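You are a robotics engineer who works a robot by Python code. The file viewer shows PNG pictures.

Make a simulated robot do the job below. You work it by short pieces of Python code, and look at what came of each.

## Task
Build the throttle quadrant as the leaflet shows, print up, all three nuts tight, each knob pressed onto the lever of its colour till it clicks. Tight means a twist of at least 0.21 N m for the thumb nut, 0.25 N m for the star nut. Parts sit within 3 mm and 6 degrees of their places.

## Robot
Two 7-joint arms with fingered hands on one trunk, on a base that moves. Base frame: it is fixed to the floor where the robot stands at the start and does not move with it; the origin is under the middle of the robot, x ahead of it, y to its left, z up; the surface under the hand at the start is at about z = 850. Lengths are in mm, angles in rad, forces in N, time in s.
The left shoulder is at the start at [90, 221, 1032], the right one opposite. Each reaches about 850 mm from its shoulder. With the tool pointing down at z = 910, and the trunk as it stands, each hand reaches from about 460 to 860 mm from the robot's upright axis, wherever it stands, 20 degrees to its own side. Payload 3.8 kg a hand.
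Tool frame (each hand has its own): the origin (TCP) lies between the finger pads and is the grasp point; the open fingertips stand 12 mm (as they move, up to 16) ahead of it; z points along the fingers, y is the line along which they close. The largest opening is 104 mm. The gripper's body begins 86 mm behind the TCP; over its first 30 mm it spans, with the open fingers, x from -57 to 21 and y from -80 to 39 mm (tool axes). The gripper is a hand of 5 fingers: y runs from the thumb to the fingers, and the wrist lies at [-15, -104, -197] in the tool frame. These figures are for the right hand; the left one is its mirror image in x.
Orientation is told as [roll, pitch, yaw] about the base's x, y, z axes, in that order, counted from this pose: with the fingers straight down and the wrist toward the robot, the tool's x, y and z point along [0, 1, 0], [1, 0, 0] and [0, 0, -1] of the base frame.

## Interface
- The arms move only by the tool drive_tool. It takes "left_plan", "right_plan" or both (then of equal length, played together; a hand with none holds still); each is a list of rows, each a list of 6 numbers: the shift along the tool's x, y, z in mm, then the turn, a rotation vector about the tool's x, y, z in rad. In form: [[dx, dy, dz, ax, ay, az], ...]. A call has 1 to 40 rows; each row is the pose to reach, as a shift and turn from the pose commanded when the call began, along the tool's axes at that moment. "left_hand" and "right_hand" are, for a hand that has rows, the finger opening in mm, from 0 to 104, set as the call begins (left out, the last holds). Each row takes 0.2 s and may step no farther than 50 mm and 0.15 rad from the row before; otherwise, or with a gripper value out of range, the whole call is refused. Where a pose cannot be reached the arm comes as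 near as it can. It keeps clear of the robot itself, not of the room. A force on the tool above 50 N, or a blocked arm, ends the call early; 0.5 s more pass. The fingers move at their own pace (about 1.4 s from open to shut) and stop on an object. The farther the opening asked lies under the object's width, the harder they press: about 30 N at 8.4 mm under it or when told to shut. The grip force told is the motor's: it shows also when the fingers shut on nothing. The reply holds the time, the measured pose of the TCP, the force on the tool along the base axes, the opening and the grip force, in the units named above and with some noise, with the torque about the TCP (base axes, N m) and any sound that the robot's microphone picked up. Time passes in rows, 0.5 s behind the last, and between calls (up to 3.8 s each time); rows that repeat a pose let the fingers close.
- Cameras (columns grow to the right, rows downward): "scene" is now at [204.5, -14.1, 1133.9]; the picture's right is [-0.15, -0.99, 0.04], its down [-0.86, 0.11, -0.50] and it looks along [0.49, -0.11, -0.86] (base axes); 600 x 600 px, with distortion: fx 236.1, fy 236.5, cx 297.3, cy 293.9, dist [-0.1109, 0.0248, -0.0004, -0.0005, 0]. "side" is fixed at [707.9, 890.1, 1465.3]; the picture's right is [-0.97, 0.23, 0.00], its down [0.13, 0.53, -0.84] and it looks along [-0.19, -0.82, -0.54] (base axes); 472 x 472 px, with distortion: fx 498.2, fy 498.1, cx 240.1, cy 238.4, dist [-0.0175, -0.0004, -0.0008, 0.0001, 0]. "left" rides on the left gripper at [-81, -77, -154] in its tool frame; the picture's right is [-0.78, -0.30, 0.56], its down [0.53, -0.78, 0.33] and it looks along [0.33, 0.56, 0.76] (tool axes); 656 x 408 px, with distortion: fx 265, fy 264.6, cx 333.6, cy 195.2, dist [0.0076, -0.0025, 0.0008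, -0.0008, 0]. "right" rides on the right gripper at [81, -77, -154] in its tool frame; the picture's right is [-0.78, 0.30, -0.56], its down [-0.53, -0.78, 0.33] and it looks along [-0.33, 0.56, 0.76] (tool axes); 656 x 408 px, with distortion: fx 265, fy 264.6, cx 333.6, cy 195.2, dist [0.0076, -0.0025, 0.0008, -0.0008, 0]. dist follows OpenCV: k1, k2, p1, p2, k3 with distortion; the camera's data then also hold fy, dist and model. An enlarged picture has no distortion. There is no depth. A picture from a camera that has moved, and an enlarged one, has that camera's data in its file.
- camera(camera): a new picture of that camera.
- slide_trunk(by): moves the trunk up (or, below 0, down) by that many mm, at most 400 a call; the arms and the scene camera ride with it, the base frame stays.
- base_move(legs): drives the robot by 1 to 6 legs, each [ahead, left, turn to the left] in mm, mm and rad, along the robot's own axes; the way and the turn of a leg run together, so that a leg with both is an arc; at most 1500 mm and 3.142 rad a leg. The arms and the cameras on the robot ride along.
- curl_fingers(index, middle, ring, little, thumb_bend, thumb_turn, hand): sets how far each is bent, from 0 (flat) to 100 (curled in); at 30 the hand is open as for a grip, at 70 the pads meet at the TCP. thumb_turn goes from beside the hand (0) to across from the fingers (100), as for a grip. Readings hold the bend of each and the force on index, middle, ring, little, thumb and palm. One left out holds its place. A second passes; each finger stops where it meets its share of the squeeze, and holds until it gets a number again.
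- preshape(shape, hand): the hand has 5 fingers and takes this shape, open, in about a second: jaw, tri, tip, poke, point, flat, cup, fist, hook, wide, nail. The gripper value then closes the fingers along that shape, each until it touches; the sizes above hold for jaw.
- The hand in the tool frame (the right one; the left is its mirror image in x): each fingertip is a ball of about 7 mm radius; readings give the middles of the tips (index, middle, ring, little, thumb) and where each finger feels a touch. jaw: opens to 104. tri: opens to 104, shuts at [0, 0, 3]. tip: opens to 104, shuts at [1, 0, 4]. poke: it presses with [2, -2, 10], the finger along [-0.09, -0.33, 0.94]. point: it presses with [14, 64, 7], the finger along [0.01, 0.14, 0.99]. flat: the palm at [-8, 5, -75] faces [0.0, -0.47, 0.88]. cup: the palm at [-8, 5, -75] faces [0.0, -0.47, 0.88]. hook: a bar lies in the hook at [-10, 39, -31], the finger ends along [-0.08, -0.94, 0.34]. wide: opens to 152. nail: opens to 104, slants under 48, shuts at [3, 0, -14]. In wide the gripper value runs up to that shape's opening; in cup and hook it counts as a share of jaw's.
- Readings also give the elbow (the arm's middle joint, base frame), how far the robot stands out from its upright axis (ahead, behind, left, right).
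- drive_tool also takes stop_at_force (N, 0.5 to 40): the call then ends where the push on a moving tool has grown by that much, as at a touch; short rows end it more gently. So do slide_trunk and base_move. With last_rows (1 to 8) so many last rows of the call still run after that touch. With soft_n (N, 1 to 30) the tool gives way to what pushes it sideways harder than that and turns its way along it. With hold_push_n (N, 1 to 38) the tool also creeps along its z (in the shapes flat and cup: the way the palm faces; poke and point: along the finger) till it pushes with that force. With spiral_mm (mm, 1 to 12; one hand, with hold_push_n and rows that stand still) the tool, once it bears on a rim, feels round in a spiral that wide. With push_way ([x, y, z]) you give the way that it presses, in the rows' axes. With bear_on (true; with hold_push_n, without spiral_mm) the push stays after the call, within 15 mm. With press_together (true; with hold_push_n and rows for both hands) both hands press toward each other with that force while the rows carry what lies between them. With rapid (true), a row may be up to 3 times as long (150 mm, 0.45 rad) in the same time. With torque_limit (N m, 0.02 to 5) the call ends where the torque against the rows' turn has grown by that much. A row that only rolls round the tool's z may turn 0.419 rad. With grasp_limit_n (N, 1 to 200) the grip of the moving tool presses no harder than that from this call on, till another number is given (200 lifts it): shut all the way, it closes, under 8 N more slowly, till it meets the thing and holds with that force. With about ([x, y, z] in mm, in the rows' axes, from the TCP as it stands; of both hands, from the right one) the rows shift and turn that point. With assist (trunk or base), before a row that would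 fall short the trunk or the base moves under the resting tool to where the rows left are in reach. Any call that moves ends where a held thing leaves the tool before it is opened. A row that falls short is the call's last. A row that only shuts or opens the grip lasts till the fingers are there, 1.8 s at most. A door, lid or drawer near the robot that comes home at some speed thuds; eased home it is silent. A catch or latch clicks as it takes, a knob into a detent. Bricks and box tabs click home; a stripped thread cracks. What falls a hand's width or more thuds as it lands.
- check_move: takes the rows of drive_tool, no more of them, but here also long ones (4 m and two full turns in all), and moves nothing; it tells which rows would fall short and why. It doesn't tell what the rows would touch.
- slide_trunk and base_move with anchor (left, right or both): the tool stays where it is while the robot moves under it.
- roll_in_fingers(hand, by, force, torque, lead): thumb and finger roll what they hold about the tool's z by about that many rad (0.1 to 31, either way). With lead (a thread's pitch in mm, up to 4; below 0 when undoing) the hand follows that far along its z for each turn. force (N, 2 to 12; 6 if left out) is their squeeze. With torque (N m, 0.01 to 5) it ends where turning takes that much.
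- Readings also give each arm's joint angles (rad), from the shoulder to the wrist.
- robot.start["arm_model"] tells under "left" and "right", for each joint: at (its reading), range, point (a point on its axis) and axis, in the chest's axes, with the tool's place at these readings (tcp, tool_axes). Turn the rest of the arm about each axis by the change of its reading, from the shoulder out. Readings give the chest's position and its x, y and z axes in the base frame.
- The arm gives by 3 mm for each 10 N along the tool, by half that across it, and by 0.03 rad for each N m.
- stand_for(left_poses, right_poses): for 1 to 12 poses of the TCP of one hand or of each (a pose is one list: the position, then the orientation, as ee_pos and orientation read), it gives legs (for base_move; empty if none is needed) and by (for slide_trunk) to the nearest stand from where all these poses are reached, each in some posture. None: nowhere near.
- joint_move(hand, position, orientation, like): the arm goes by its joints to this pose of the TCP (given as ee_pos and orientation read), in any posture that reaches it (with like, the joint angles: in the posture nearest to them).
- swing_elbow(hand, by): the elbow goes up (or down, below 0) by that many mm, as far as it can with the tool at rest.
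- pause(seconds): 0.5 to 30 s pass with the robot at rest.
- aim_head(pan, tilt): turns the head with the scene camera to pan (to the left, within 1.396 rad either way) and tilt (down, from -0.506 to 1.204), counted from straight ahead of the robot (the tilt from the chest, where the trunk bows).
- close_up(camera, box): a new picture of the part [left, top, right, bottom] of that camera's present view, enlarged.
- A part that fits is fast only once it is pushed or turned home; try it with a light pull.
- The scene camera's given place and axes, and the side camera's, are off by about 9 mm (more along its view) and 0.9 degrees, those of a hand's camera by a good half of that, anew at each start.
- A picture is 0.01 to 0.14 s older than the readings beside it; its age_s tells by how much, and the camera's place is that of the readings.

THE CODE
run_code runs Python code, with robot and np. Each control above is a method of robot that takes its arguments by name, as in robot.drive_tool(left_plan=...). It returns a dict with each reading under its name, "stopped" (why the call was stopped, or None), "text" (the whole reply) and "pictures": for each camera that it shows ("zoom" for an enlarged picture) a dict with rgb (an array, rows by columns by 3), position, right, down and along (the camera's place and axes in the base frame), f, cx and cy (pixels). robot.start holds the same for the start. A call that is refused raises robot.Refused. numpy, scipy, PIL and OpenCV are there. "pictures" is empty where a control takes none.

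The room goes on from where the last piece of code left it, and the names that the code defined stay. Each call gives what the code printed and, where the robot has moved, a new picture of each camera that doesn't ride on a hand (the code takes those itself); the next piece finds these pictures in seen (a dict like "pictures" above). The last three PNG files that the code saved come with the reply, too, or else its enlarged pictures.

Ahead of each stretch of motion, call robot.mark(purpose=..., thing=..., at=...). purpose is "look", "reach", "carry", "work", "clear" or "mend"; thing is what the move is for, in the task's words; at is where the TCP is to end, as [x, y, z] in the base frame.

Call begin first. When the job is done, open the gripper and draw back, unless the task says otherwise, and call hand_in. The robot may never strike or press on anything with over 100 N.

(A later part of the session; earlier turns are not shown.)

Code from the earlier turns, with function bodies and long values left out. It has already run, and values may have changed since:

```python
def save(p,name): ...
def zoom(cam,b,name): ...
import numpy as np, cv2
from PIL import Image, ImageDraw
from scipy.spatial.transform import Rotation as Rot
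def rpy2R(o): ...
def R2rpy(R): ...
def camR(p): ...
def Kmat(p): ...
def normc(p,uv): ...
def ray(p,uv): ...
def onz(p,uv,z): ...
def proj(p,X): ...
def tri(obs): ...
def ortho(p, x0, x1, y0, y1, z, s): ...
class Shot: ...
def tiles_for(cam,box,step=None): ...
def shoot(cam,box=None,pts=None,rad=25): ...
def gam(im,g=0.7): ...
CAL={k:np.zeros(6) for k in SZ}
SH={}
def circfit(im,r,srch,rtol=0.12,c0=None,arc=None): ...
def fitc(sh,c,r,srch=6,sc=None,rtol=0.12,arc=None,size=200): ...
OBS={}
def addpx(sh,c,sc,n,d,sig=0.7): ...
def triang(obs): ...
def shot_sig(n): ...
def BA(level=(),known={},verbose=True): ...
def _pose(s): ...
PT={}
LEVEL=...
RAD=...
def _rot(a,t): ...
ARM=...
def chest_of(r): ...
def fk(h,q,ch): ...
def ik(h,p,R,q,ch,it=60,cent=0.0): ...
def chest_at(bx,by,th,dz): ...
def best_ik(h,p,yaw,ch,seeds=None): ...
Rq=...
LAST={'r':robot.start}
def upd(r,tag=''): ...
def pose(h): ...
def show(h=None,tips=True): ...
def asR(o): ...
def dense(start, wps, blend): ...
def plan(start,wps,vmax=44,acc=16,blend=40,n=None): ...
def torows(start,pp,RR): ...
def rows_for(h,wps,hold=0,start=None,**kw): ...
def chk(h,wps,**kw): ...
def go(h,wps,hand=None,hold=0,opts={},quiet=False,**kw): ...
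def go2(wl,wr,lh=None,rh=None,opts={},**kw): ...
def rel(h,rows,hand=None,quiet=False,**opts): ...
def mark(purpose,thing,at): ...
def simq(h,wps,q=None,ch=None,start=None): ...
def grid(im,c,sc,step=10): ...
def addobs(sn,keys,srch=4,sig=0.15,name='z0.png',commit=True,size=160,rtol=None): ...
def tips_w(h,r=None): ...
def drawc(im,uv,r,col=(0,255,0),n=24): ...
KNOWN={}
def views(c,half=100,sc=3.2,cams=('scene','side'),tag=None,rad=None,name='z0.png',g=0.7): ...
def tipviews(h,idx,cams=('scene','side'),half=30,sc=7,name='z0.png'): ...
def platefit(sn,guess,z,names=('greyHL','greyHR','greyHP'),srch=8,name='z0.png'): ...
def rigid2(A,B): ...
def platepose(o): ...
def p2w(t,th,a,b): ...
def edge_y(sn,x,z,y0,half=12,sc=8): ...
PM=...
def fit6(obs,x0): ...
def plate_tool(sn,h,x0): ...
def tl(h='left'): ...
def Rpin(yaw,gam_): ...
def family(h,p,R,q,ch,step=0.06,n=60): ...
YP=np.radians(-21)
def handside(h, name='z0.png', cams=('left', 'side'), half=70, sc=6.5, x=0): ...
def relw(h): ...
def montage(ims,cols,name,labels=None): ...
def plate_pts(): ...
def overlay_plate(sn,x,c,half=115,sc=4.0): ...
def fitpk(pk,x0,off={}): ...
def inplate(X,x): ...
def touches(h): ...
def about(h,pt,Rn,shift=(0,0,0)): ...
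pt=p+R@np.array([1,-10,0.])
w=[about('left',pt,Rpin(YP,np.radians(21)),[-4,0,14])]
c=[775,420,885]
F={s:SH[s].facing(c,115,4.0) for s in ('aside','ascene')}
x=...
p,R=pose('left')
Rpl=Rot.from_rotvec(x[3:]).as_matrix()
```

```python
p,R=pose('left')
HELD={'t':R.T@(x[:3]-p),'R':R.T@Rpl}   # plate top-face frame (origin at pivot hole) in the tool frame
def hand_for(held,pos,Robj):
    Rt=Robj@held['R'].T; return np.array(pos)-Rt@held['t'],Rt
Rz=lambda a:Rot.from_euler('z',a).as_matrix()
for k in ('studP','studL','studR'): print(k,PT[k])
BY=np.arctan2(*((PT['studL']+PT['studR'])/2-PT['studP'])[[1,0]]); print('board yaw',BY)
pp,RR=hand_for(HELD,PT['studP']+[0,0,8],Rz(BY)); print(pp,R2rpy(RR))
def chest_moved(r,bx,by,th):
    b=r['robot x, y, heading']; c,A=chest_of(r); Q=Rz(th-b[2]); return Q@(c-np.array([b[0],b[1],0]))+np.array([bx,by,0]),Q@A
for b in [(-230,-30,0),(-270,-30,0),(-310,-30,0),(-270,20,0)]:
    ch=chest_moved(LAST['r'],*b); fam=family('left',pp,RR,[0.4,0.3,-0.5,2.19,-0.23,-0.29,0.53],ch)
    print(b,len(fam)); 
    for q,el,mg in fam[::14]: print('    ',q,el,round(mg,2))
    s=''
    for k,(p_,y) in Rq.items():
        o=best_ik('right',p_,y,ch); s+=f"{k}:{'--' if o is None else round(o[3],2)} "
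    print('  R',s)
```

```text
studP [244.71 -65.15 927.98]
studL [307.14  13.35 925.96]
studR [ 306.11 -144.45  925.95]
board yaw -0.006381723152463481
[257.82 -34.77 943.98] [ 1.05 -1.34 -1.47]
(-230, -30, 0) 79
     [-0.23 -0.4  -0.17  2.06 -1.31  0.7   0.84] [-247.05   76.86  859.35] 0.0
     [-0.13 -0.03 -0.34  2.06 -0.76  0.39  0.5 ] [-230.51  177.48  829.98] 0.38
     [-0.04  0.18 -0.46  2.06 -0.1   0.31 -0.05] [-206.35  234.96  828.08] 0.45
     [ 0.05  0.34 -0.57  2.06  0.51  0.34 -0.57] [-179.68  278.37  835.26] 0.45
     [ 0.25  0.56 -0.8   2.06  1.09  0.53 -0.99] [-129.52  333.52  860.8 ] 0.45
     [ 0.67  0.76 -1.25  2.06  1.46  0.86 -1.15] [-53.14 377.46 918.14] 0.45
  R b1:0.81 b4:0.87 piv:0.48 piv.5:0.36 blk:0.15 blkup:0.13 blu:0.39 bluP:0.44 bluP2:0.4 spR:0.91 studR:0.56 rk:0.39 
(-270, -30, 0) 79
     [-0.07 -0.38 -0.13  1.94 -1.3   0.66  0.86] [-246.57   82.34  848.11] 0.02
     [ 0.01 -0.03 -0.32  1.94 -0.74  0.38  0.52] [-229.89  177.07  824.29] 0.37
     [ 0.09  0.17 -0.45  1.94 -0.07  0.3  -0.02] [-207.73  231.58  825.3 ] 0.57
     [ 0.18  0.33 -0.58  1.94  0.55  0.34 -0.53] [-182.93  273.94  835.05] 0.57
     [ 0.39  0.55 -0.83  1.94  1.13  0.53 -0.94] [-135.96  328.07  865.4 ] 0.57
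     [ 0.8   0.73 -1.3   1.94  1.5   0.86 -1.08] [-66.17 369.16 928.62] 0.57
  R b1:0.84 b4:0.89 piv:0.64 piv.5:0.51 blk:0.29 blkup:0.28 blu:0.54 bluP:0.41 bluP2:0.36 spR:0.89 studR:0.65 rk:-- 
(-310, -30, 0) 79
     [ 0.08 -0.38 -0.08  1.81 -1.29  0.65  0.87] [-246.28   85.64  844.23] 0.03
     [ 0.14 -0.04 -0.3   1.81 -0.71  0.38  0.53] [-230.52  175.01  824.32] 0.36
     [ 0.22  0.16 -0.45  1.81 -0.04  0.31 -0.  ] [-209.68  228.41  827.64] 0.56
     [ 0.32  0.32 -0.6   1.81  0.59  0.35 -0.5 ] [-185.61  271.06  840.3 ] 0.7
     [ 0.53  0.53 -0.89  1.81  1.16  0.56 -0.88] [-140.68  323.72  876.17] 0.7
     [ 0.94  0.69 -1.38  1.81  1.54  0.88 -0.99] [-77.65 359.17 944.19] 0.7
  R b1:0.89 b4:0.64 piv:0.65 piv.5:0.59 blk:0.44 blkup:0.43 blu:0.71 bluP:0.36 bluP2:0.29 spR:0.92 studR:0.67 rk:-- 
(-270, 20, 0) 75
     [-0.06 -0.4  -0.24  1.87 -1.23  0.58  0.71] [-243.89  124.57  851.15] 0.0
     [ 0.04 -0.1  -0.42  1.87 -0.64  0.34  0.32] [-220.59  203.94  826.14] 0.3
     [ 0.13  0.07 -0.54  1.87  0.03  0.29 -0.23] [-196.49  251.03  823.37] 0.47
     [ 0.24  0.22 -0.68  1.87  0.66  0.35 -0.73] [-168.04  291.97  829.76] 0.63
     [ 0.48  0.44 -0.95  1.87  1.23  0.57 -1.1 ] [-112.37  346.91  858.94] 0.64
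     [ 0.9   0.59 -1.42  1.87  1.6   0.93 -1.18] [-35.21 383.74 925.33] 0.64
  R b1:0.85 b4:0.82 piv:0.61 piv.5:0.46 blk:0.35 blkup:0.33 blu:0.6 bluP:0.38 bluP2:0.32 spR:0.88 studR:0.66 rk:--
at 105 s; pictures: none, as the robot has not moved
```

```python
import inspect
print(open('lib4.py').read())
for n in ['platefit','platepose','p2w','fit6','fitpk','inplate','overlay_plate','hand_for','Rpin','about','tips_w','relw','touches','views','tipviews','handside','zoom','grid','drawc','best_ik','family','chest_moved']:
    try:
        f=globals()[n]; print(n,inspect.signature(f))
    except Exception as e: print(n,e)
print({k:np.round(v,1).tolist() for k,v in PT.items()})
print(PM); print(HELD); print(CAL)
a=robot.camera(camera='scene')['pictures']['scene']; b=robot.camera(camera='side')['pictures']['side']; c=robot.camera(camera='left')['pictures']['left']
montage([cv2.resize(a['rgb'],(800,800)),cv2.resize(b['rgb'],(800,800))],2,'a.png'); Image.fromarray(c['rgb']).save('b.png')
print(list(SH.keys()))
```

```text
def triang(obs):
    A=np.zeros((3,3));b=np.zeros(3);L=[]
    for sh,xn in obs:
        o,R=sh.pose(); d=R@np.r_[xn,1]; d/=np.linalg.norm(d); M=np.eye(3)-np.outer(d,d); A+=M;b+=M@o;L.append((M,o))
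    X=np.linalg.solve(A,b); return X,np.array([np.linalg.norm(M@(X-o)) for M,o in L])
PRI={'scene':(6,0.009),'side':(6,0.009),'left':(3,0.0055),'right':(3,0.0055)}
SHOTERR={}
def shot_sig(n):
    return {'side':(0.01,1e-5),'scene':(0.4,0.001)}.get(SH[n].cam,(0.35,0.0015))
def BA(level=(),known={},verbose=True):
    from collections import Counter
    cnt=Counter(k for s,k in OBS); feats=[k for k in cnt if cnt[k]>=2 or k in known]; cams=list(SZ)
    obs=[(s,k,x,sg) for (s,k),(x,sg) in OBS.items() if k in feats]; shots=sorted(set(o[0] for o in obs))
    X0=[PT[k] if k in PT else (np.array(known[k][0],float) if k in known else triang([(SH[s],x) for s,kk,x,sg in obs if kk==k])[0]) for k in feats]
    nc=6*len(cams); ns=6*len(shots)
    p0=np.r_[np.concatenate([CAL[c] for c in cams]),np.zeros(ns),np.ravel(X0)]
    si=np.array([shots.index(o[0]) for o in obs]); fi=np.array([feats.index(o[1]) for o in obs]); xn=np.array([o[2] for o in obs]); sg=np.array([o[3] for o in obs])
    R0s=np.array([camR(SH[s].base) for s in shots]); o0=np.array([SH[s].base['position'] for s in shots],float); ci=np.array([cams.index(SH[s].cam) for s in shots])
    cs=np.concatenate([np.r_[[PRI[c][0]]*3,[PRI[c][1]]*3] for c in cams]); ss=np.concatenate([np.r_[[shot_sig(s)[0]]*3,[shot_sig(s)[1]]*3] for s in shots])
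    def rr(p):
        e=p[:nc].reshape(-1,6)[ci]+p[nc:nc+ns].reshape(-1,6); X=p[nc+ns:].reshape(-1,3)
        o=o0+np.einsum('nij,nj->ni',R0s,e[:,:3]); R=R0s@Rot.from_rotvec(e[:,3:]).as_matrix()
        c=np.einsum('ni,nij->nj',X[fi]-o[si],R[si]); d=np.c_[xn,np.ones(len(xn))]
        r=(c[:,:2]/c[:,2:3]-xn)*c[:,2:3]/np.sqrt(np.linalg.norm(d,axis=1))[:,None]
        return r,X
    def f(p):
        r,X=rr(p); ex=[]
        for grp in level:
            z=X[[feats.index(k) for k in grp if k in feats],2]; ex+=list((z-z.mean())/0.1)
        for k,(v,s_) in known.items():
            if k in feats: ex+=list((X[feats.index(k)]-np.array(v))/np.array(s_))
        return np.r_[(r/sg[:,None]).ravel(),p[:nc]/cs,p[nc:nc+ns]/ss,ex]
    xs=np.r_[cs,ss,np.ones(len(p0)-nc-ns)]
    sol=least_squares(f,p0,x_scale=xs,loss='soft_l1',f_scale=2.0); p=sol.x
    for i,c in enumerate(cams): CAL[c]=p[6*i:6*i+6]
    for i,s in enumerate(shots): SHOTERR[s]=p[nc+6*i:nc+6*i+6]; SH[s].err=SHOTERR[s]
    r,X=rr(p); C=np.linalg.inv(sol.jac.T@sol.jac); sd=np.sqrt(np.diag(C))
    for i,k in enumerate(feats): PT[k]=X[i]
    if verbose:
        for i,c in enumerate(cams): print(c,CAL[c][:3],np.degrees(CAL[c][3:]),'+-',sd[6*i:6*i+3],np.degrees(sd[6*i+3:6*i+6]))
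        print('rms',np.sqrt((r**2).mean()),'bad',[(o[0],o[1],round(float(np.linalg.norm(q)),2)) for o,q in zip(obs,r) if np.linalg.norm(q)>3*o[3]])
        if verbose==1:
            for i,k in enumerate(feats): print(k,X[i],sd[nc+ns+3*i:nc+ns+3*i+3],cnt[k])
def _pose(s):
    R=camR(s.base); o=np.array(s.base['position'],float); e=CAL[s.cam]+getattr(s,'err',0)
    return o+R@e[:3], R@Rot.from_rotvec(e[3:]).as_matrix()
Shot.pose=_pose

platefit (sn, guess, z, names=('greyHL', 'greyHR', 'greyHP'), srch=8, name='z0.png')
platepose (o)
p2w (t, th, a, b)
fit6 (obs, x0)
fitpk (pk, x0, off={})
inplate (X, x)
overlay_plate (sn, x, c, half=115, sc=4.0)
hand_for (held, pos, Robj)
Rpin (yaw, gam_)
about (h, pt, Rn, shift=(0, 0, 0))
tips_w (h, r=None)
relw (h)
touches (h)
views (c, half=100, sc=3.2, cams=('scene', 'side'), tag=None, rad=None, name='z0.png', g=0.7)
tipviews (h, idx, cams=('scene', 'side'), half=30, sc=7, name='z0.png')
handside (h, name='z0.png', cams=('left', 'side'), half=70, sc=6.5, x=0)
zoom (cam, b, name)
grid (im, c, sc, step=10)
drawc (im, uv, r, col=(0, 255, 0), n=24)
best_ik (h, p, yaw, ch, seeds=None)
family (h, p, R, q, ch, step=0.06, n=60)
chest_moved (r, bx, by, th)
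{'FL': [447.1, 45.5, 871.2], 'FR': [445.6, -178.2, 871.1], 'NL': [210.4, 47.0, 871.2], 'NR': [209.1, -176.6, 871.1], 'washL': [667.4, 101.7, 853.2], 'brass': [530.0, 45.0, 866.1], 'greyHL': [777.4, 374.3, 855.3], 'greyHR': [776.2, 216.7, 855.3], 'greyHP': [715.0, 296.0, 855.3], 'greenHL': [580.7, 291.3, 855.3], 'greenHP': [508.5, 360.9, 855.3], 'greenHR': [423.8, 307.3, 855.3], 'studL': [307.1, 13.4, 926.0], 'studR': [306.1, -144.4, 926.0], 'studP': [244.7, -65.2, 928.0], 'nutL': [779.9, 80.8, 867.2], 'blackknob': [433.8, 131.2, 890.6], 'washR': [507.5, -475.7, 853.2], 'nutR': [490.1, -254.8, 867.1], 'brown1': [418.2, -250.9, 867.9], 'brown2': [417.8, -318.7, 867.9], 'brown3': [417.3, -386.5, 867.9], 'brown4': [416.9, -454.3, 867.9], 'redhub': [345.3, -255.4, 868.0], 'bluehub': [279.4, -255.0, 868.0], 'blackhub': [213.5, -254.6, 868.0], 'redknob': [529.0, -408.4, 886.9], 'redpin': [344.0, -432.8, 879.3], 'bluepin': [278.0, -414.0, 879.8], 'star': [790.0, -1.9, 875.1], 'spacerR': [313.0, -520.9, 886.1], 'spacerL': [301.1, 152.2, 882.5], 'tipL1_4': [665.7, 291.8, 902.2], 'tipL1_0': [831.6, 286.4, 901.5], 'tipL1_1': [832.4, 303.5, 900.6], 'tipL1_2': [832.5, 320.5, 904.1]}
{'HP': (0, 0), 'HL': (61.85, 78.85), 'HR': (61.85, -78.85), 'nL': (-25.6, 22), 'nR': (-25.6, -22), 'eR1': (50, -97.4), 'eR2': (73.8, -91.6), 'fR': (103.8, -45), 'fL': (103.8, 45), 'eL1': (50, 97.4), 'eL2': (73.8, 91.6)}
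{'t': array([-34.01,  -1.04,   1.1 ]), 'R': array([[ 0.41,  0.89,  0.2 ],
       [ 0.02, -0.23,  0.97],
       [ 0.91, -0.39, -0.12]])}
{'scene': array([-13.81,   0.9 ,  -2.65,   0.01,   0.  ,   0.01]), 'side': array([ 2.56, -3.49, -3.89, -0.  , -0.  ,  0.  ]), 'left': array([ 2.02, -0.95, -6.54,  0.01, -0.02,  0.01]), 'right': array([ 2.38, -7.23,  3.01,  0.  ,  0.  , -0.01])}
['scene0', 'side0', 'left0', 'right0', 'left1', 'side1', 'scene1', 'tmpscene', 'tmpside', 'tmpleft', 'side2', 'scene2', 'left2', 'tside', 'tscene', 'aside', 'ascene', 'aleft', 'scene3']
at 105 s; pictures: a.png, b.png
```

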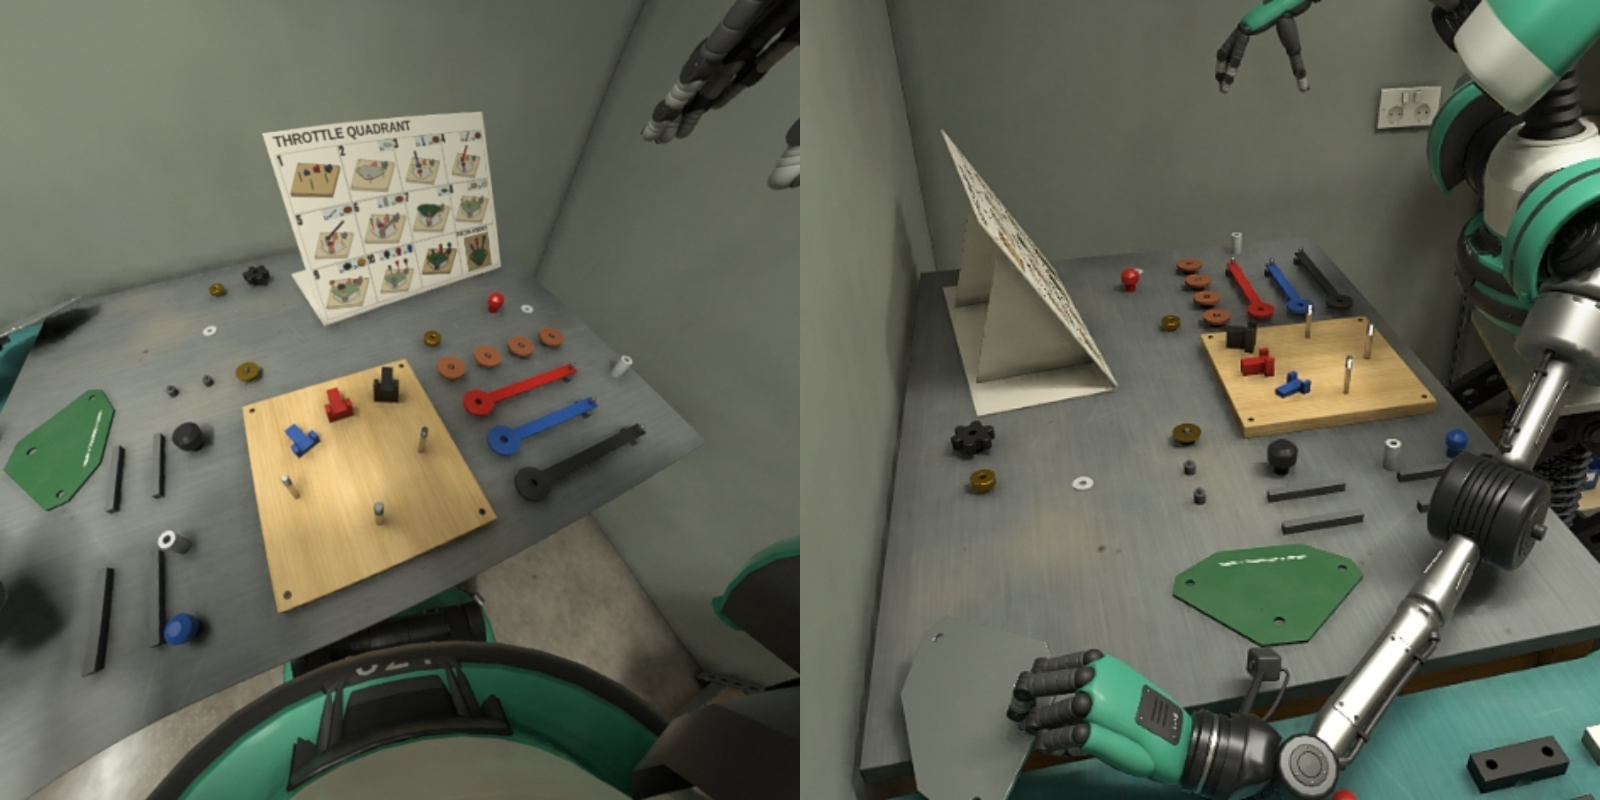

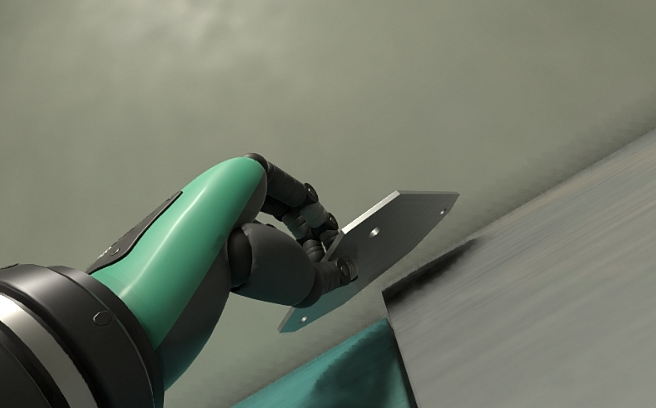

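```python
s=SH['scene0']
print(len(s.tiles))
sh=shoot('scene',box=[190,80,390,250])
# rectify the leaflet by its corners
src=np.array([[197.5,100],[361,84],[376,201],[243,237]],float)
xn=normc(sh.base,src)
W,H=1800,1400
Hm=cv2.getPerspectiveTransform(np.array([[0,0],[W,0],[W,H],[0,H]],np.float32),xn.astype(np.float32))
g=np.stack(np.meshgrid(np.arange(W),np.arange(H)),-1).astype(np.float32)
q=cv2.perspectiveTransform(g,Hm)
Image.fromarray(sh.sample(q)).save('a.png')
```

```text
28
at 105 s; pictures: a.png
```

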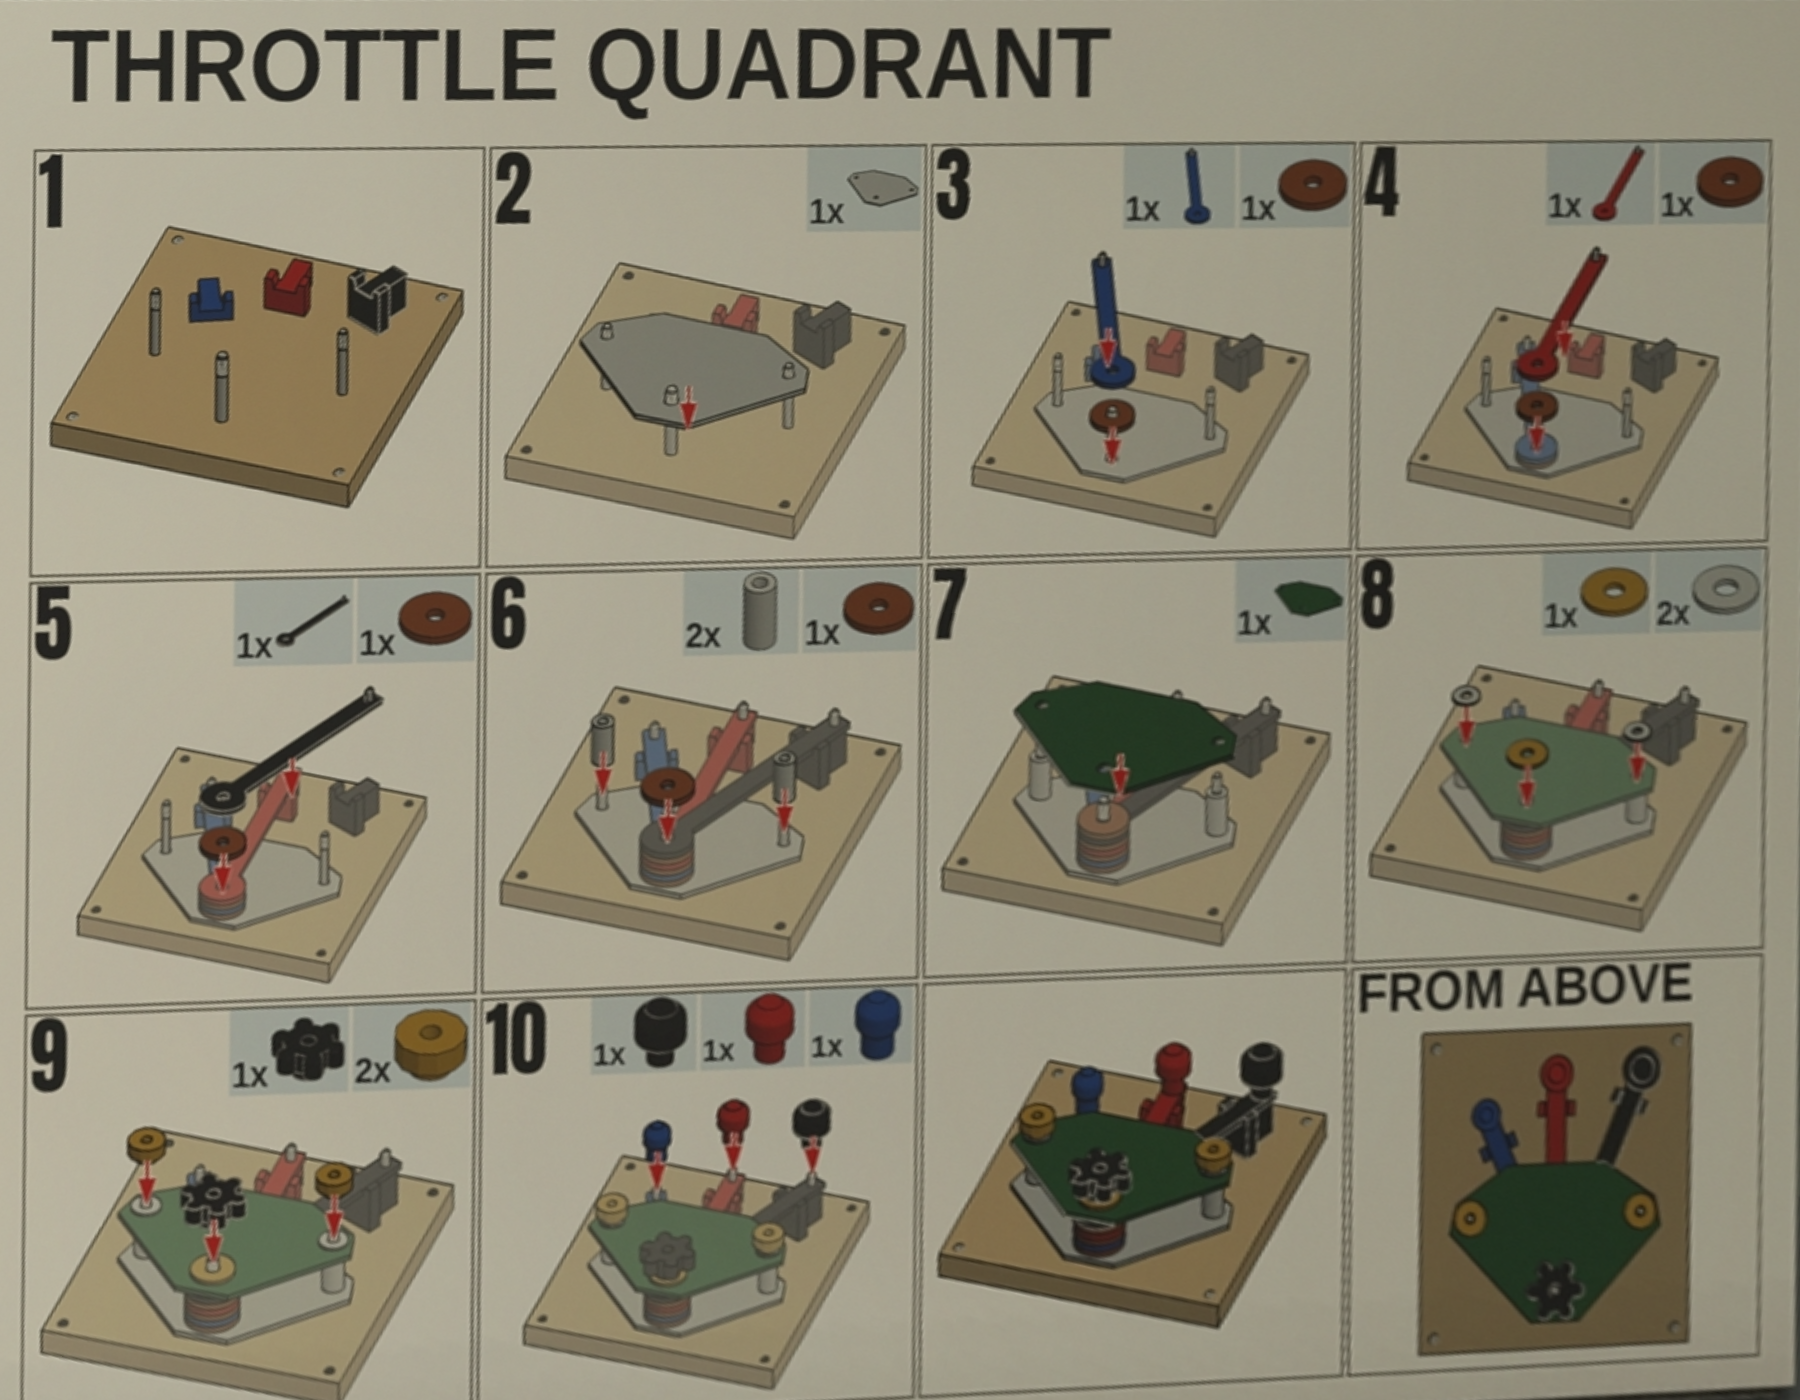

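```python
p,R=pose('left'); Rp=R@HELD['R']; tp=p+R@HELD['t']
print('plate',tp,np.degrees(Rot.from_matrix(Rp).as_euler('xyz')))
pg,Rg=hand_for(HELD,PT['studP']+[0,0,8],Rz(BY)); print(pg,Rg)
yawp=Rot.from_matrix(Rp).as_euler('xyz')[2]
for tgt in ([700,380,1000],[660,330,1000],[620,280,1010]):
    p1,R1=hand_for(HELD,np.array(tgt,float),Rz(-0.247))
    wps=[(p+[0,0,40],R),(p1,R1)]
    o=simq('left',wps); print(tgt,p1,max(x[0] for x in o),min(x[1] for x in o),o[-1][2],o[-1][3])
    chk('left',wps,vmax=25,acc=8)
```

```text
plate [744.2  411.38 901.32] [-4.45 17.85  4.58]
[257.82 -34.77 943.98] [[ 0.41  0.02  0.91]
 [ 0.89 -0.23 -0.4 ]
 [ 0.2   0.97 -0.12]]
[700, 380, 1000] [ 719.98  406.38 1008.  ] 0.019343213539618768 0.4580894704305627 [322.95 358.19 985.58] [ 0.97  0.7   0.68  0.49  2.   -1.52 -1.91]
11 rows: every row is in reach
left fingertips at the last pose, as now bent (base frame): [[711.0, 406.0, 1005.0], [717.0, 420.0, 1006.0], [685.0, 464.0, 1010.0], [689.0, 475.0, 1013.0], [722.0, 405.0, 990.0]]
[660, 330, 1000] [ 679.98  356.38 1008.  ] 0.004382214169324349 0.6562272632733206 [272.12 318.   899.78] [ 0.62  0.48  0.76  1.12  2.06 -1.35 -1.71]
11 rows: every row is in reach
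left fingertips at the last pose, as now bent (base frame): [[671.0, 356.0, 1005.0], [677.0, 371.0, 1006.0], [645.0, 414.0, 1010.0], [649.0, 426.0, 1013.0], [682.0, 355.0, 990.0]]
[620, 280, 1010] [ 639.98  306.38 1018.  ] 0.004370098698732831 0.689732049747133 [226.51 291.39 861.61] [ 0.43  0.33  0.76  1.49  2.07 -1.22 -1.6 ]
13 rows: every row is in reach
left fingertips at the last pose, as now bent (base frame): [[631.0, 306.0, 1015.0], [637.0, 321.0, 1016.0], [605.0, 364.0, 1020.0], [609.0, 376.0, 1023.0], [642.0, 305.0, 1000.0]]
at 105 s; pictures: scene, side
```

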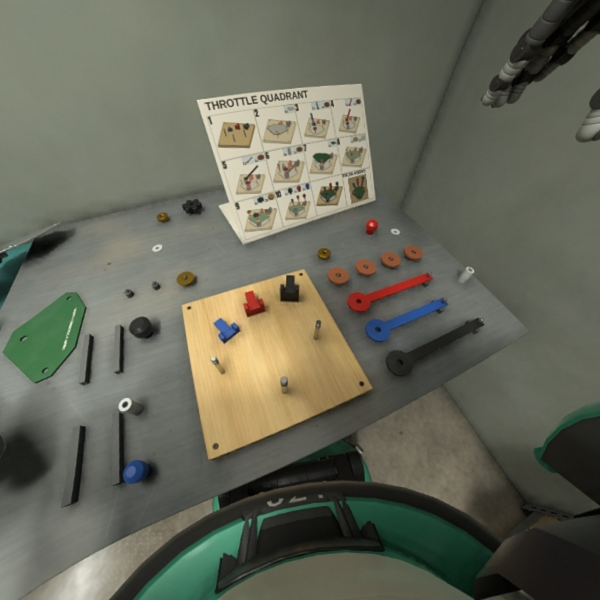

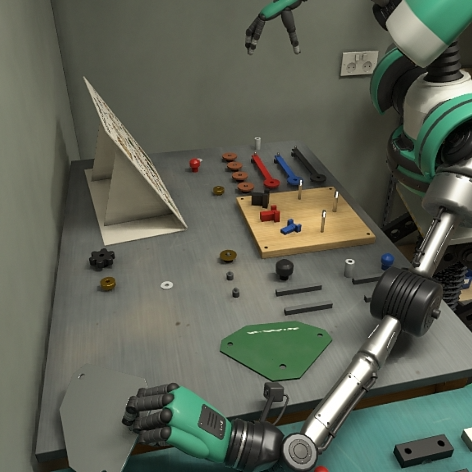

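```python
mark('carry','grey base plate',pg)
p1,R1=hand_for(HELD,np.array([708,385,1005.]),Rz(-0.2))
go('left',[(p+[0,0,40],R),(p1,R1)],vmax=22,acc=6,blend=30)
```

```text
t 107.4 stopped: None base [-1.2, -2.5, -0.247] chest [21.4, -4.3, 1123.3]
  left [726.8, 411.4, 1012.7] [1.047, -1.337, -1.667] F [-0.6, -0.1, -1.3] T [0.08, 0.06, 0.0] w 3.2 g 11.7 fingers
   ff [3.2, 7.7, 0.0, 0.0, 12.8, 0.0] tips [[-5.2, -1.7, -7.1], [9.9, -5.0, -10.5], [24.0, -10.8, -62.8], [36.5, -9.3, -66.9], [-2.6, -17.4, 4.4]] 
   q [0.944, 0.698, 0.656, 0.545, 2.04, -1.459, -1.913] elbow [318.6, 354.4, 980.1]
  > left_touch: [[-6.3, -6.9, -5.2], [5.9, -10.4, -5.3], -, -, [-1.6, -12.2, 3.3]]
  > left joints allow a turn about the tool's z of: [0.0, -1.222]
at 107 s; pictures: scene, side
```

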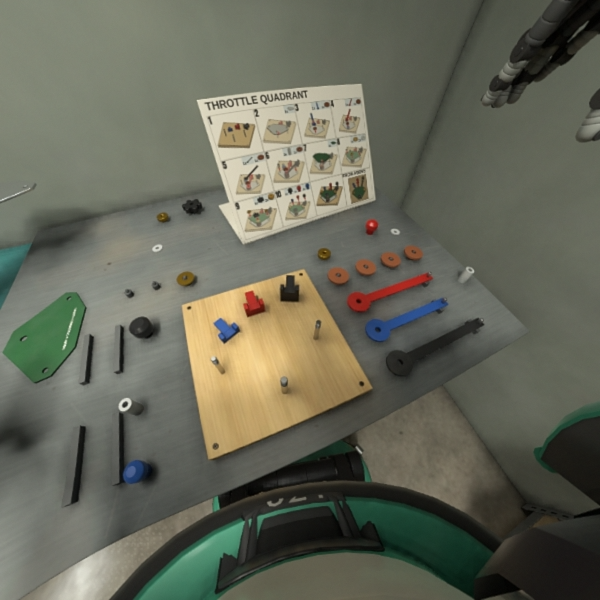

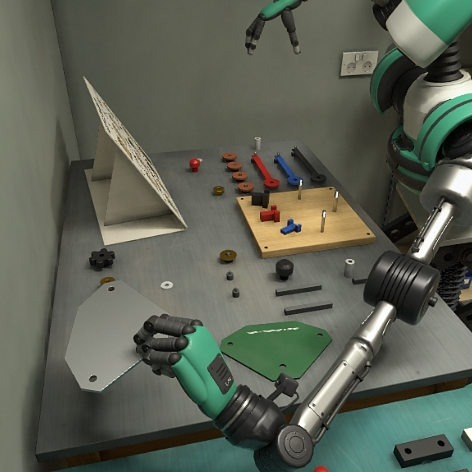

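```python
r=upd(robot.base_move(legs=[[-254,-59,0.247]])); show()
```

```text
t 109.7 stopped: None base [-257.3, -33.2, 0.004] chest [-235.4, -29.5, 1123.3]
  left [347.4, 546.4, 1013.8] [1.053, -1.338, -1.425] F [0.8, 0.2, -0.8] T [0.03, 0.06, 0.01] w 3.2 g 11.3 fingers
   ff [3.2, 7.6, 0.0, 0.0, 12.7, 0.0] tips [[-5.2, -1.7, -7.1], [9.9, -5.0, -10.5], [24.0, -10.8, -62.8], [36.5, -9.3, -66.9], [-2.6, -17.4, 4.4]] 
   q [0.944, 0.698, 0.656, 0.545, 2.04, -1.459, -1.913] elbow [-32.4, 392.3, 979.7]
  right [139.9, -313.9, 1179.8] [-0.002, 0.003, 0.004] F [-0.3, -0.1, 1.2] T [0.01, 0.0, 0.01] w 103.4 g 0.0 jaw
   ff [0.0, 0.0, 0.1, 0.1, 0.0, 0.0] tips [[5.4, 58.2, 2.7], [-11.1, 58.8, 3.8], [-27.6, 57.7, -0.2], [-42.6, 56.5, -17.9], [0.5, -59.1, 1.8]] 
   q [0.449, 1.995, 0.445, 2.108, 1.932, -1.408, 0.677] elbow [-205.1, -511.1, 1249.8]
  > left_touch: [[-7.4, -6.7, -5.2], [6.0, -10.5, -5.1], -, -, [-0.2, -11.5, 4.1]]
at 110 s; pictures: scene, side
```

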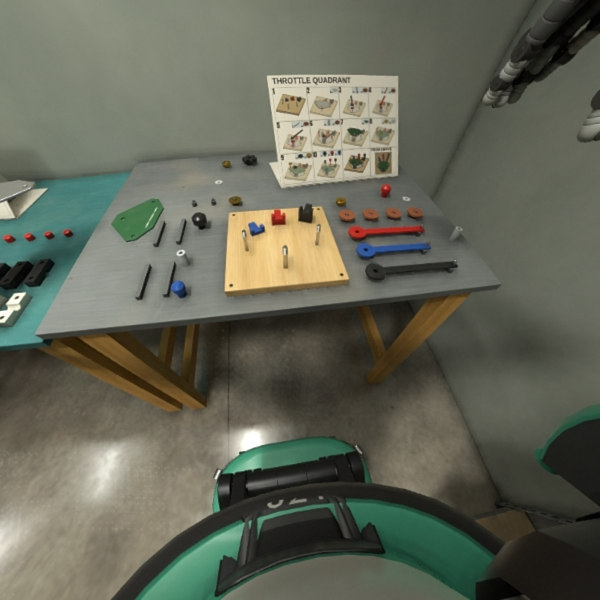

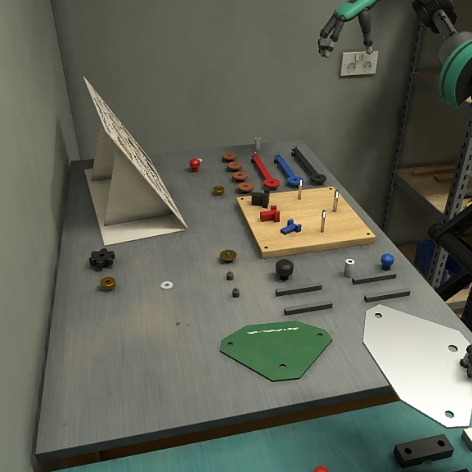

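```python
SH['scene4']=shoot('scene',box=[100,150,480,310])
SH['right4']=shoot('right',box=[0,0,656,408])
Image.fromarray(SH['right4'].base['rgb']).save('b.png')
ims=[];lab=[]
keys=['studP','studL','studR','FL','FR','NL','NR','brown1','brown4','bluehub','blackhub','greenHP']
for sn in ['scene4','right4']:
  for k in keys:
    im,topx,toxn=SH[sn].facing(PT[k],15,7)
    im=gam(im).copy(); u=topx(PT[k]); cv2.drawMarker(im,(int(round(u[0])),int(round(u[1]))),(0,255,0),cv2.MARKER_CROSS,14,1); ims.append(im); lab.append(sn+' '+k)
montage(ims,6,'a.png',lab)
print(RAD)
```

```text
{'FL': 4, 'FR': 4, 'NL': 4, 'NR': 4, 'washL': 12, 'washR': 12, 'brass': 18, 'greyHL': 4.6, 'greyHR': 4.6, 'greyHP': 5.6, 'greenHL': 4.6, 'greenHR': 4.6, 'greenHP': 5.6, 'studL': 3, 'studR': 3, 'studP': 4, 'nutL': 4.2, 'nutR': 4.2, 'star': 5.2, 'brown1': 22, 'brown2': 22, 'brown3': 22, 'brown4': 22, 'redhub': 5.5, 'bluehub': 5.5, 'blackhub': 5.5, 'spacerR': 9, 'spacerL': 9, 'blackknob': 10.9, 'redknob': 7.9}
at 110 s; pictures: b.png, a.png
```

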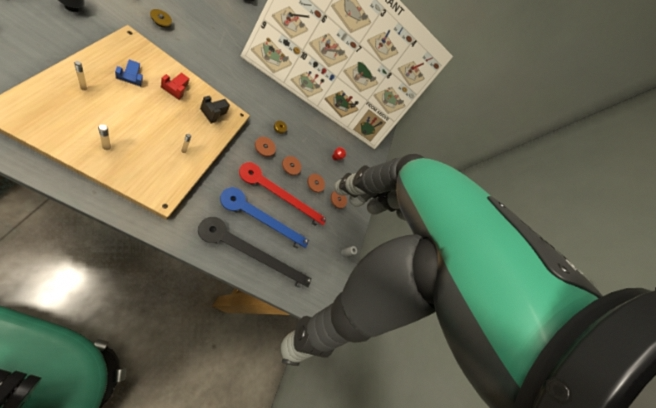

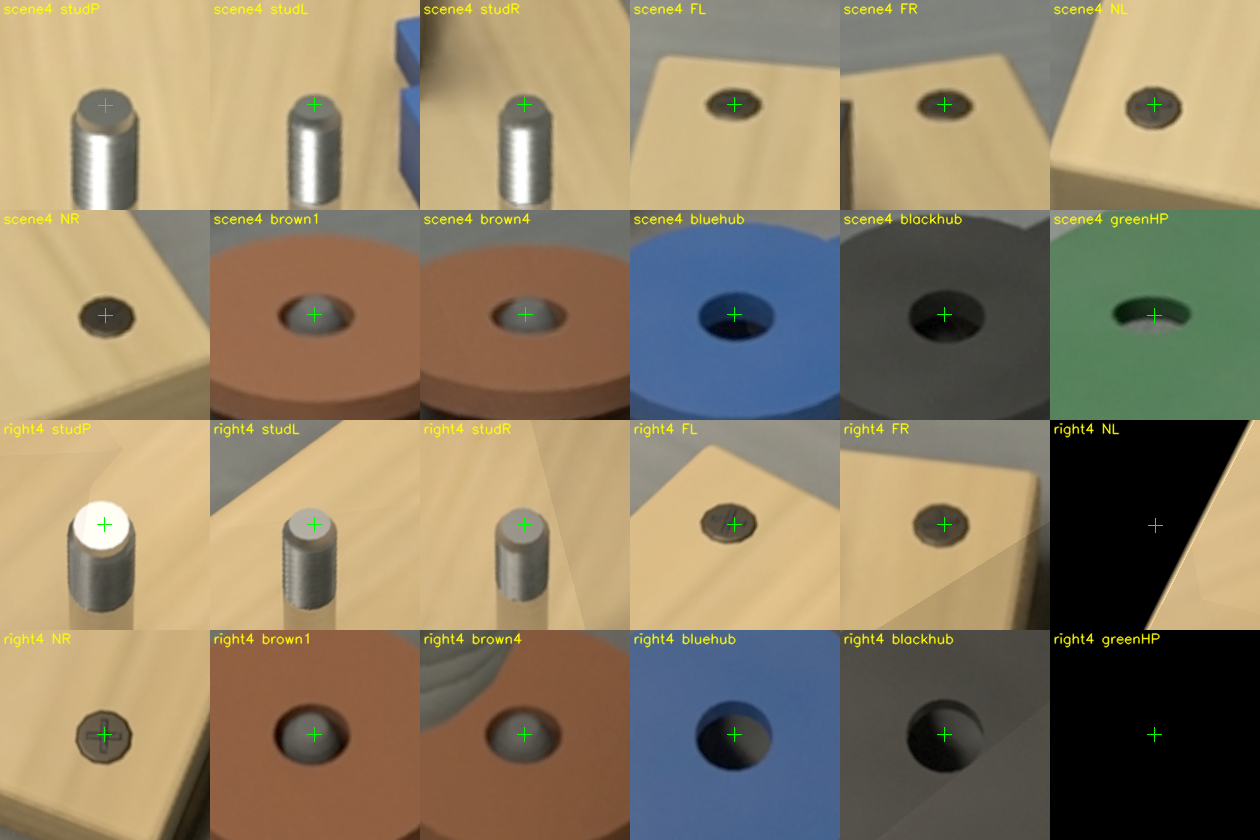

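```python
print(LEVEL,KNOWN)
ims=[];lab=[];new={}
for sn,ks in [('scene4',['studP','studL','studR','FL','FR','NL','NR','brown1','brown2','brown3','brown4','redhub','bluehub','blackhub','greenHP','greenHL','greenHR','brass','washL','washR','spacerR','spacerL']),('right4',['studP','studL','studR','FL','FR','NR','brown1','brown2','redhub','bluehub','blackhub','brass','spacerR'])]:
    for k in ks:
        X,r_,xn,v=fitc(SH[sn],PT[k],RAD[k],srch=2.0 if 'spacerL' not in k else 5,rtol=0.1,size=170); ims.append(v); lab.append('%s %s %.1f'%(sn[0],k,r_)); new[(sn,k)]=xn
        print(sn,k,np.round(X-PT[k],1),round(r_,1))
montage(ims,9,'a.png',lab)
```

```text
(sn, keys, srch=4, sig=0.15, name='z0.png', commit=True, size=160, rtol=None)
[['FL', 'FR', 'NL', 'NR'], ['washL', 'washR'], ['brown1', 'brown2', 'brown3', 'brown4'], ['redhub', 'bluehub', 'blackhub'], ['studL', 'studR'], ['greyHL', 'greyHR', 'greyHP'], ['greenHL', 'greenHR', 'greenHP'], ['nutL', 'nutR']] {'tipL1_4': (array([665.72, 292.18, 902.58]), [0.8, 0.8, 0.8]), 'tipL1_0': (array([831.31, 285.99, 901.01]), [0.8, 0.8, 0.8]), 'tipL1_1': (array([832.71, 302.89, 900.93]), [0.8, 0.8, 0.8]), 'tipL1_2': (array([832.72, 320.98, 904.15]), [0.8, 0.8, 0.8])}
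scene4 studP [-0.4  0.   0. ] 3.8
scene4 studL [-0.5 -0.   0. ] 2.8
scene4 studR [-0.5  0.1  0. ] 2.9
scene4 FL [-0.2  0.2  0. ] 3.8
scene4 FR [-0.3  0.   0. ] 3.8
scene4 NL [-0.7  0.   0. ] 3.9
scene4 NR [-0.6  0.   0. ] 3.8
scene4 brown1 [-0.4 -0.1  0. ] 21.9
scene4 brown2 [-0.5 -0.2  0. ] 21.8
scene4 brown3 [-0.7 -0.1  0. ] 21.7
scene4 brown4 [-0.8 -0.1  0. ] 21.9
scene4 redhub [-0.4 -0.   0. ] 5.3
scene4 bluehub [-0.4 -0.   0. ] 5.3
scene4 blackhub [-0.4 -0.   0. ] 5.4
scene4 greenHP [-0.2  0.4  0. ] 5.5
scene4 greenHL [0.1 0.3 0. ] 4.2
scene4 greenHR [-0.4  0.3  0. ] 4.5
scene4 brass [-0.2  0.2  0. ] 17.8
scene4 washL [0.1 0.3 0. ] 12.2
scene4 washR [-0.5 -0.4  0. ] 12.1
scene4 spacerR [-0.9 -0.3  0. ] 9.0
scene4 spacerL [5.3 4.  0. ] 8.9
right4 studP [-0.4  0.3  0. ] 4.0
right4 studL [-0.5  0.6  0. ] 2.9
right4 studR [-0.3  0.3  0. ] 3.0
right4 FL [-0.3  0.9  0. ] 4.0
right4 FR [-0.2  0.6  0. ] 3.9
right4 NR [-0.4  0.   0. ] 4.0
right4 brown1 [-0.   0.4  0. ] 21.9
right4 brown2 [-0.1  0.2  0. ] 21.9
right4 redhub [-0.1  0.2  0. ] 5.4
right4 bluehub [-0.1  0.1  0. ] 5.4
right4 blackhub [-0.2 -0.1  0. ] 5.4
right4 brass [-0.2  1.   0. ] 17.8
right4 spacerR [ 0.  -0.4  0. ] 9.1
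at 110 s; pictures: a.png
```

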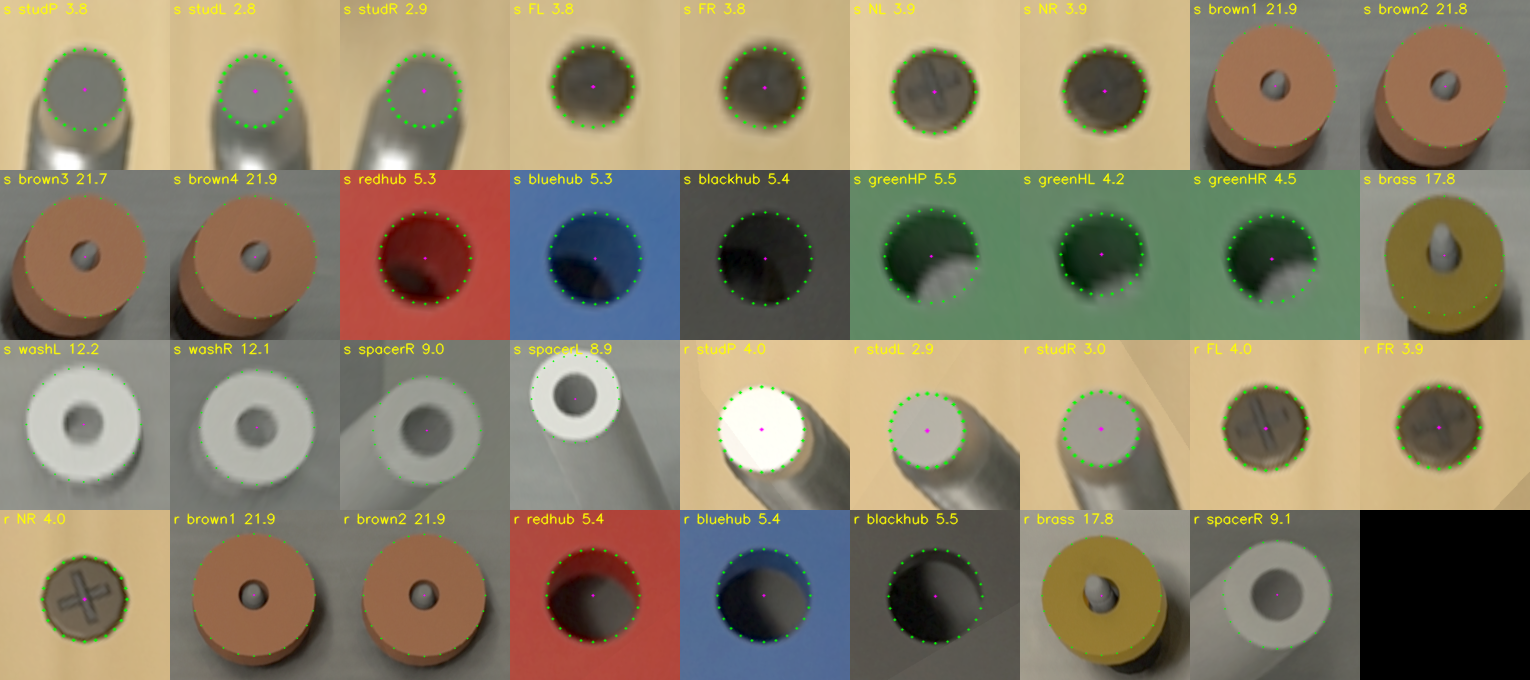

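```python
for (sn,k),xn in new.items():
    if k!='spacerL': OBS[(sn,k)]=(xn,0.15)
old=dict(PT)
BA(LEVEL,KNOWN,verbose=1)
print([k for k in OBS if k[1]=='spacerL'])
pg,Rg=hand_for(HELD,PT['studP']+[0,0,25],Rz(BY)); print(pg)
p,R=pose('left')
wps=[(np.array([290,120,1005.]),Rz(0.05)@Rg),(pg+[0,0,12],Rg),(pg,Rg)]
o=simq('left',wps); 
for x in o: print(round(x[0],1),round(x[1],2),x[2],x[3])
chk('left',wps,vmax=36,acc=8,blend=80)
print(ARM['left']['lo'],ARM['left']['hi'])
```

```text
scene [-13.18   0.85  -2.93] [0.6  0.08 0.3 ] +- [1.05 0.84 0.89] [0.05 0.05 0.07]
side [ 3.06 -3.68 -4.83] [-0.23 -0.04  0.07] +- [1.03 0.73 0.95] [0.02 0.06 0.04]
left [ 2.07 -1.   -6.89] [ 0.61 -0.87  0.69] +- [0.74 0.79 0.86] [0.12 0.11 0.12]
right [ 2.76 -7.09  2.82] [ 0.19  0.27 -0.41] +- [1.03 0.99 0.91] [0.08 0.08 0.09]
rms 0.06849096541127202 bad []
FL [446.94  45.12 871.13] [0.73 0.7  0.57] 5
FR [ 445.46 -178.83  871.09] [0.88 0.8  0.57] 6
NL [209.93  46.41 871.1 ] [0.85 0.88 0.58] 3
NR [ 208.67 -177.42  871.1 ] [0.96 0.96 0.58] 4
washL [667.46 101.47 853.05] [0.66 0.58 0.56] 4
brass [529.94  44.59 865.99] [0.71 0.65 0.56] 6
greyHL [777.39 374.43 855.14] [0.65 0.57 0.53] 4
greyHR [776.3  216.63 855.12] [0.62 0.53 0.53] 4
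greyHP [714.94 295.93 855.15] [0.6  0.53 0.53] 5
greenHL [580.5  291.2  855.16] [0.64 0.58 0.56] 3
greenHP [508.19 360.84 855.17] [0.66 0.62 0.56] 3
greenHR [423.37 307.14 855.15] [0.69 0.67 0.57] 3
studL [306.76  12.81 926.  ] [0.81 0.81 0.57] 4
studR [ 305.83 -145.09  926.01] [0.9  0.87 0.57] 5
studP [244.34 -65.78 928.06] [0.88 0.88 0.59] 4
nutL [780.09  80.55 867.1 ] [0.69 0.6  0.57] 4
blackknob [433.48 130.88 890.53] [0.79 0.77 0.67] 2
washR [ 507.64 -476.98  853.08] [1.15 1.01 0.58] 4
nutR [ 490.14 -255.58  867.07] [0.93 0.84 0.57] 4
brown1 [ 418.15 -251.73  867.83] [0.95 0.87 0.58] 5
brown2 [ 417.72 -319.65  867.79] [1.   0.91 0.58] 5
brown3 [ 417.32 -387.57  867.79] [1.07 0.97 0.58] 4
brown4 [ 416.92 -455.42  867.77] [1.13 1.03 0.59] 3
redhub [ 345.16 -256.19  867.98] [0.97 0.91 0.59] 5
bluehub [ 279.21 -255.84  868.01] [0.99 0.96 0.59] 5
blackhub [ 213.2  -255.46  868.  ] [1.01 1.   0.59] 4
redknob [ 529.12 -409.39  886.86] [1.11 1.05 0.7 ] 3
redpin [ 343.96 -433.96  879.26] [1.24 2.   1.21] 2
bluepin [ 277.83 -415.16  879.81] [1.25 2.15 1.32] 2
star [790.22  -2.19 875.  ] [0.74 0.63 0.59] 3
spacerR [ 312.8  -522.58  885.91] [1.21 1.14 0.61] 4
tipL1_4 [665.64 291.74 902.11] [0.6  0.53 0.51] 3
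tipL1_0 [831.7  286.38 901.46] [0.64 0.52 0.52] 2
tipL1_1 [832.41 303.5  900.53] [0.63 0.54 0.52] 2
tipL1_2 [832.54 320.5  904.05] [0.63 0.55 0.51] 2
[('scene0', 'spacerL')]
[257.46 -35.4  961.06]
0.0 0.57 [-36.44 386.63 966.99] [ 0.89  0.66  0.68  0.64  2.04 -1.44 -1.88]
0.0 0.63 [-45.36 367.47 936.96] [ 0.78  0.58  0.72  0.85  2.04 -1.37 -1.81]
0.0 0.72 [-59.01 340.04 904.21] [ 0.67  0.46  0.74  1.1   2.03 -1.29 -1.74]
0.0 0.75 [-74.41 311.6  878.38] [ 0.57  0.35  0.73  1.31  2.01 -1.21 -1.7 ]
0.0 0.66 [-90.66 285.67 859.68] [ 0.49  0.26  0.7   1.49  1.99 -1.14 -1.67]
0.0 0.58 [-108.28  262.67  845.98] [ 0.41  0.18  0.65  1.64  1.98 -1.06 -1.66]
0.0 0.52 [-127.37  243.43  836.21] [ 0.33  0.12  0.58  1.76  1.96 -0.98 -1.66]
0.0 0.48 [-147.37  228.81  829.72] [ 0.26  0.08  0.49  1.87  1.95 -0.88 -1.68]
0.0 0.46 [-166.86  218.95  825.93] [ 0.19  0.05  0.39  1.96  1.95 -0.78 -1.71]
0.0 0.45 [-183.95  212.73  824.15] [ 0.12  0.04  0.28  2.03  1.94 -0.68 -1.76]
0.0 0.43 [-197.27  208.07  823.56] [ 0.07  0.04  0.15  2.08  1.94 -0.57 -1.82]
0.0 0.4 [-207.85  201.71  823.48] [ 0.04  0.03  0.04  2.11  1.95 -0.49 -1.91]
0.0 0.4 [-216.82  191.8   823.78] [ 0.01  0.01 -0.07  2.12  1.98 -0.43 -2.02]
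0.0 0.37 [-223.77  178.81  824.63] [-0.02 -0.03 -0.17  2.1   2.02 -0.39 -2.15]
0.0 0.34 [-228.37  165.89  825.95] [-0.03 -0.06 -0.26  2.08  2.07 -0.37 -2.28]
0.0 0.32 [-231.44  158.22  827.08] [-0.04 -0.09 -0.3   2.05  2.12 -0.37 -2.38]
0.0 0.32 [-232.89  158.46  827.23] [-0.05 -0.08 -0.29  2.03  2.17 -0.39 -2.42]
22 rows: every row is in reach
left fingertips at the last pose, as now bent (base frame): [[249.0, -37.0, 958.0], [251.0, -22.0, 959.0], [210.0, 13.0, 963.0], [211.0, 25.0, 966.0], [260.0, -35.0, 943.0]]
[-1.15 -0.4  -2.57  0.03 -2.86 -2.01 -3.  ] [2.97 2.57 2.57 2.51 2.86 2.01 3.  ]
at 110 s; pictures: scene, side
```

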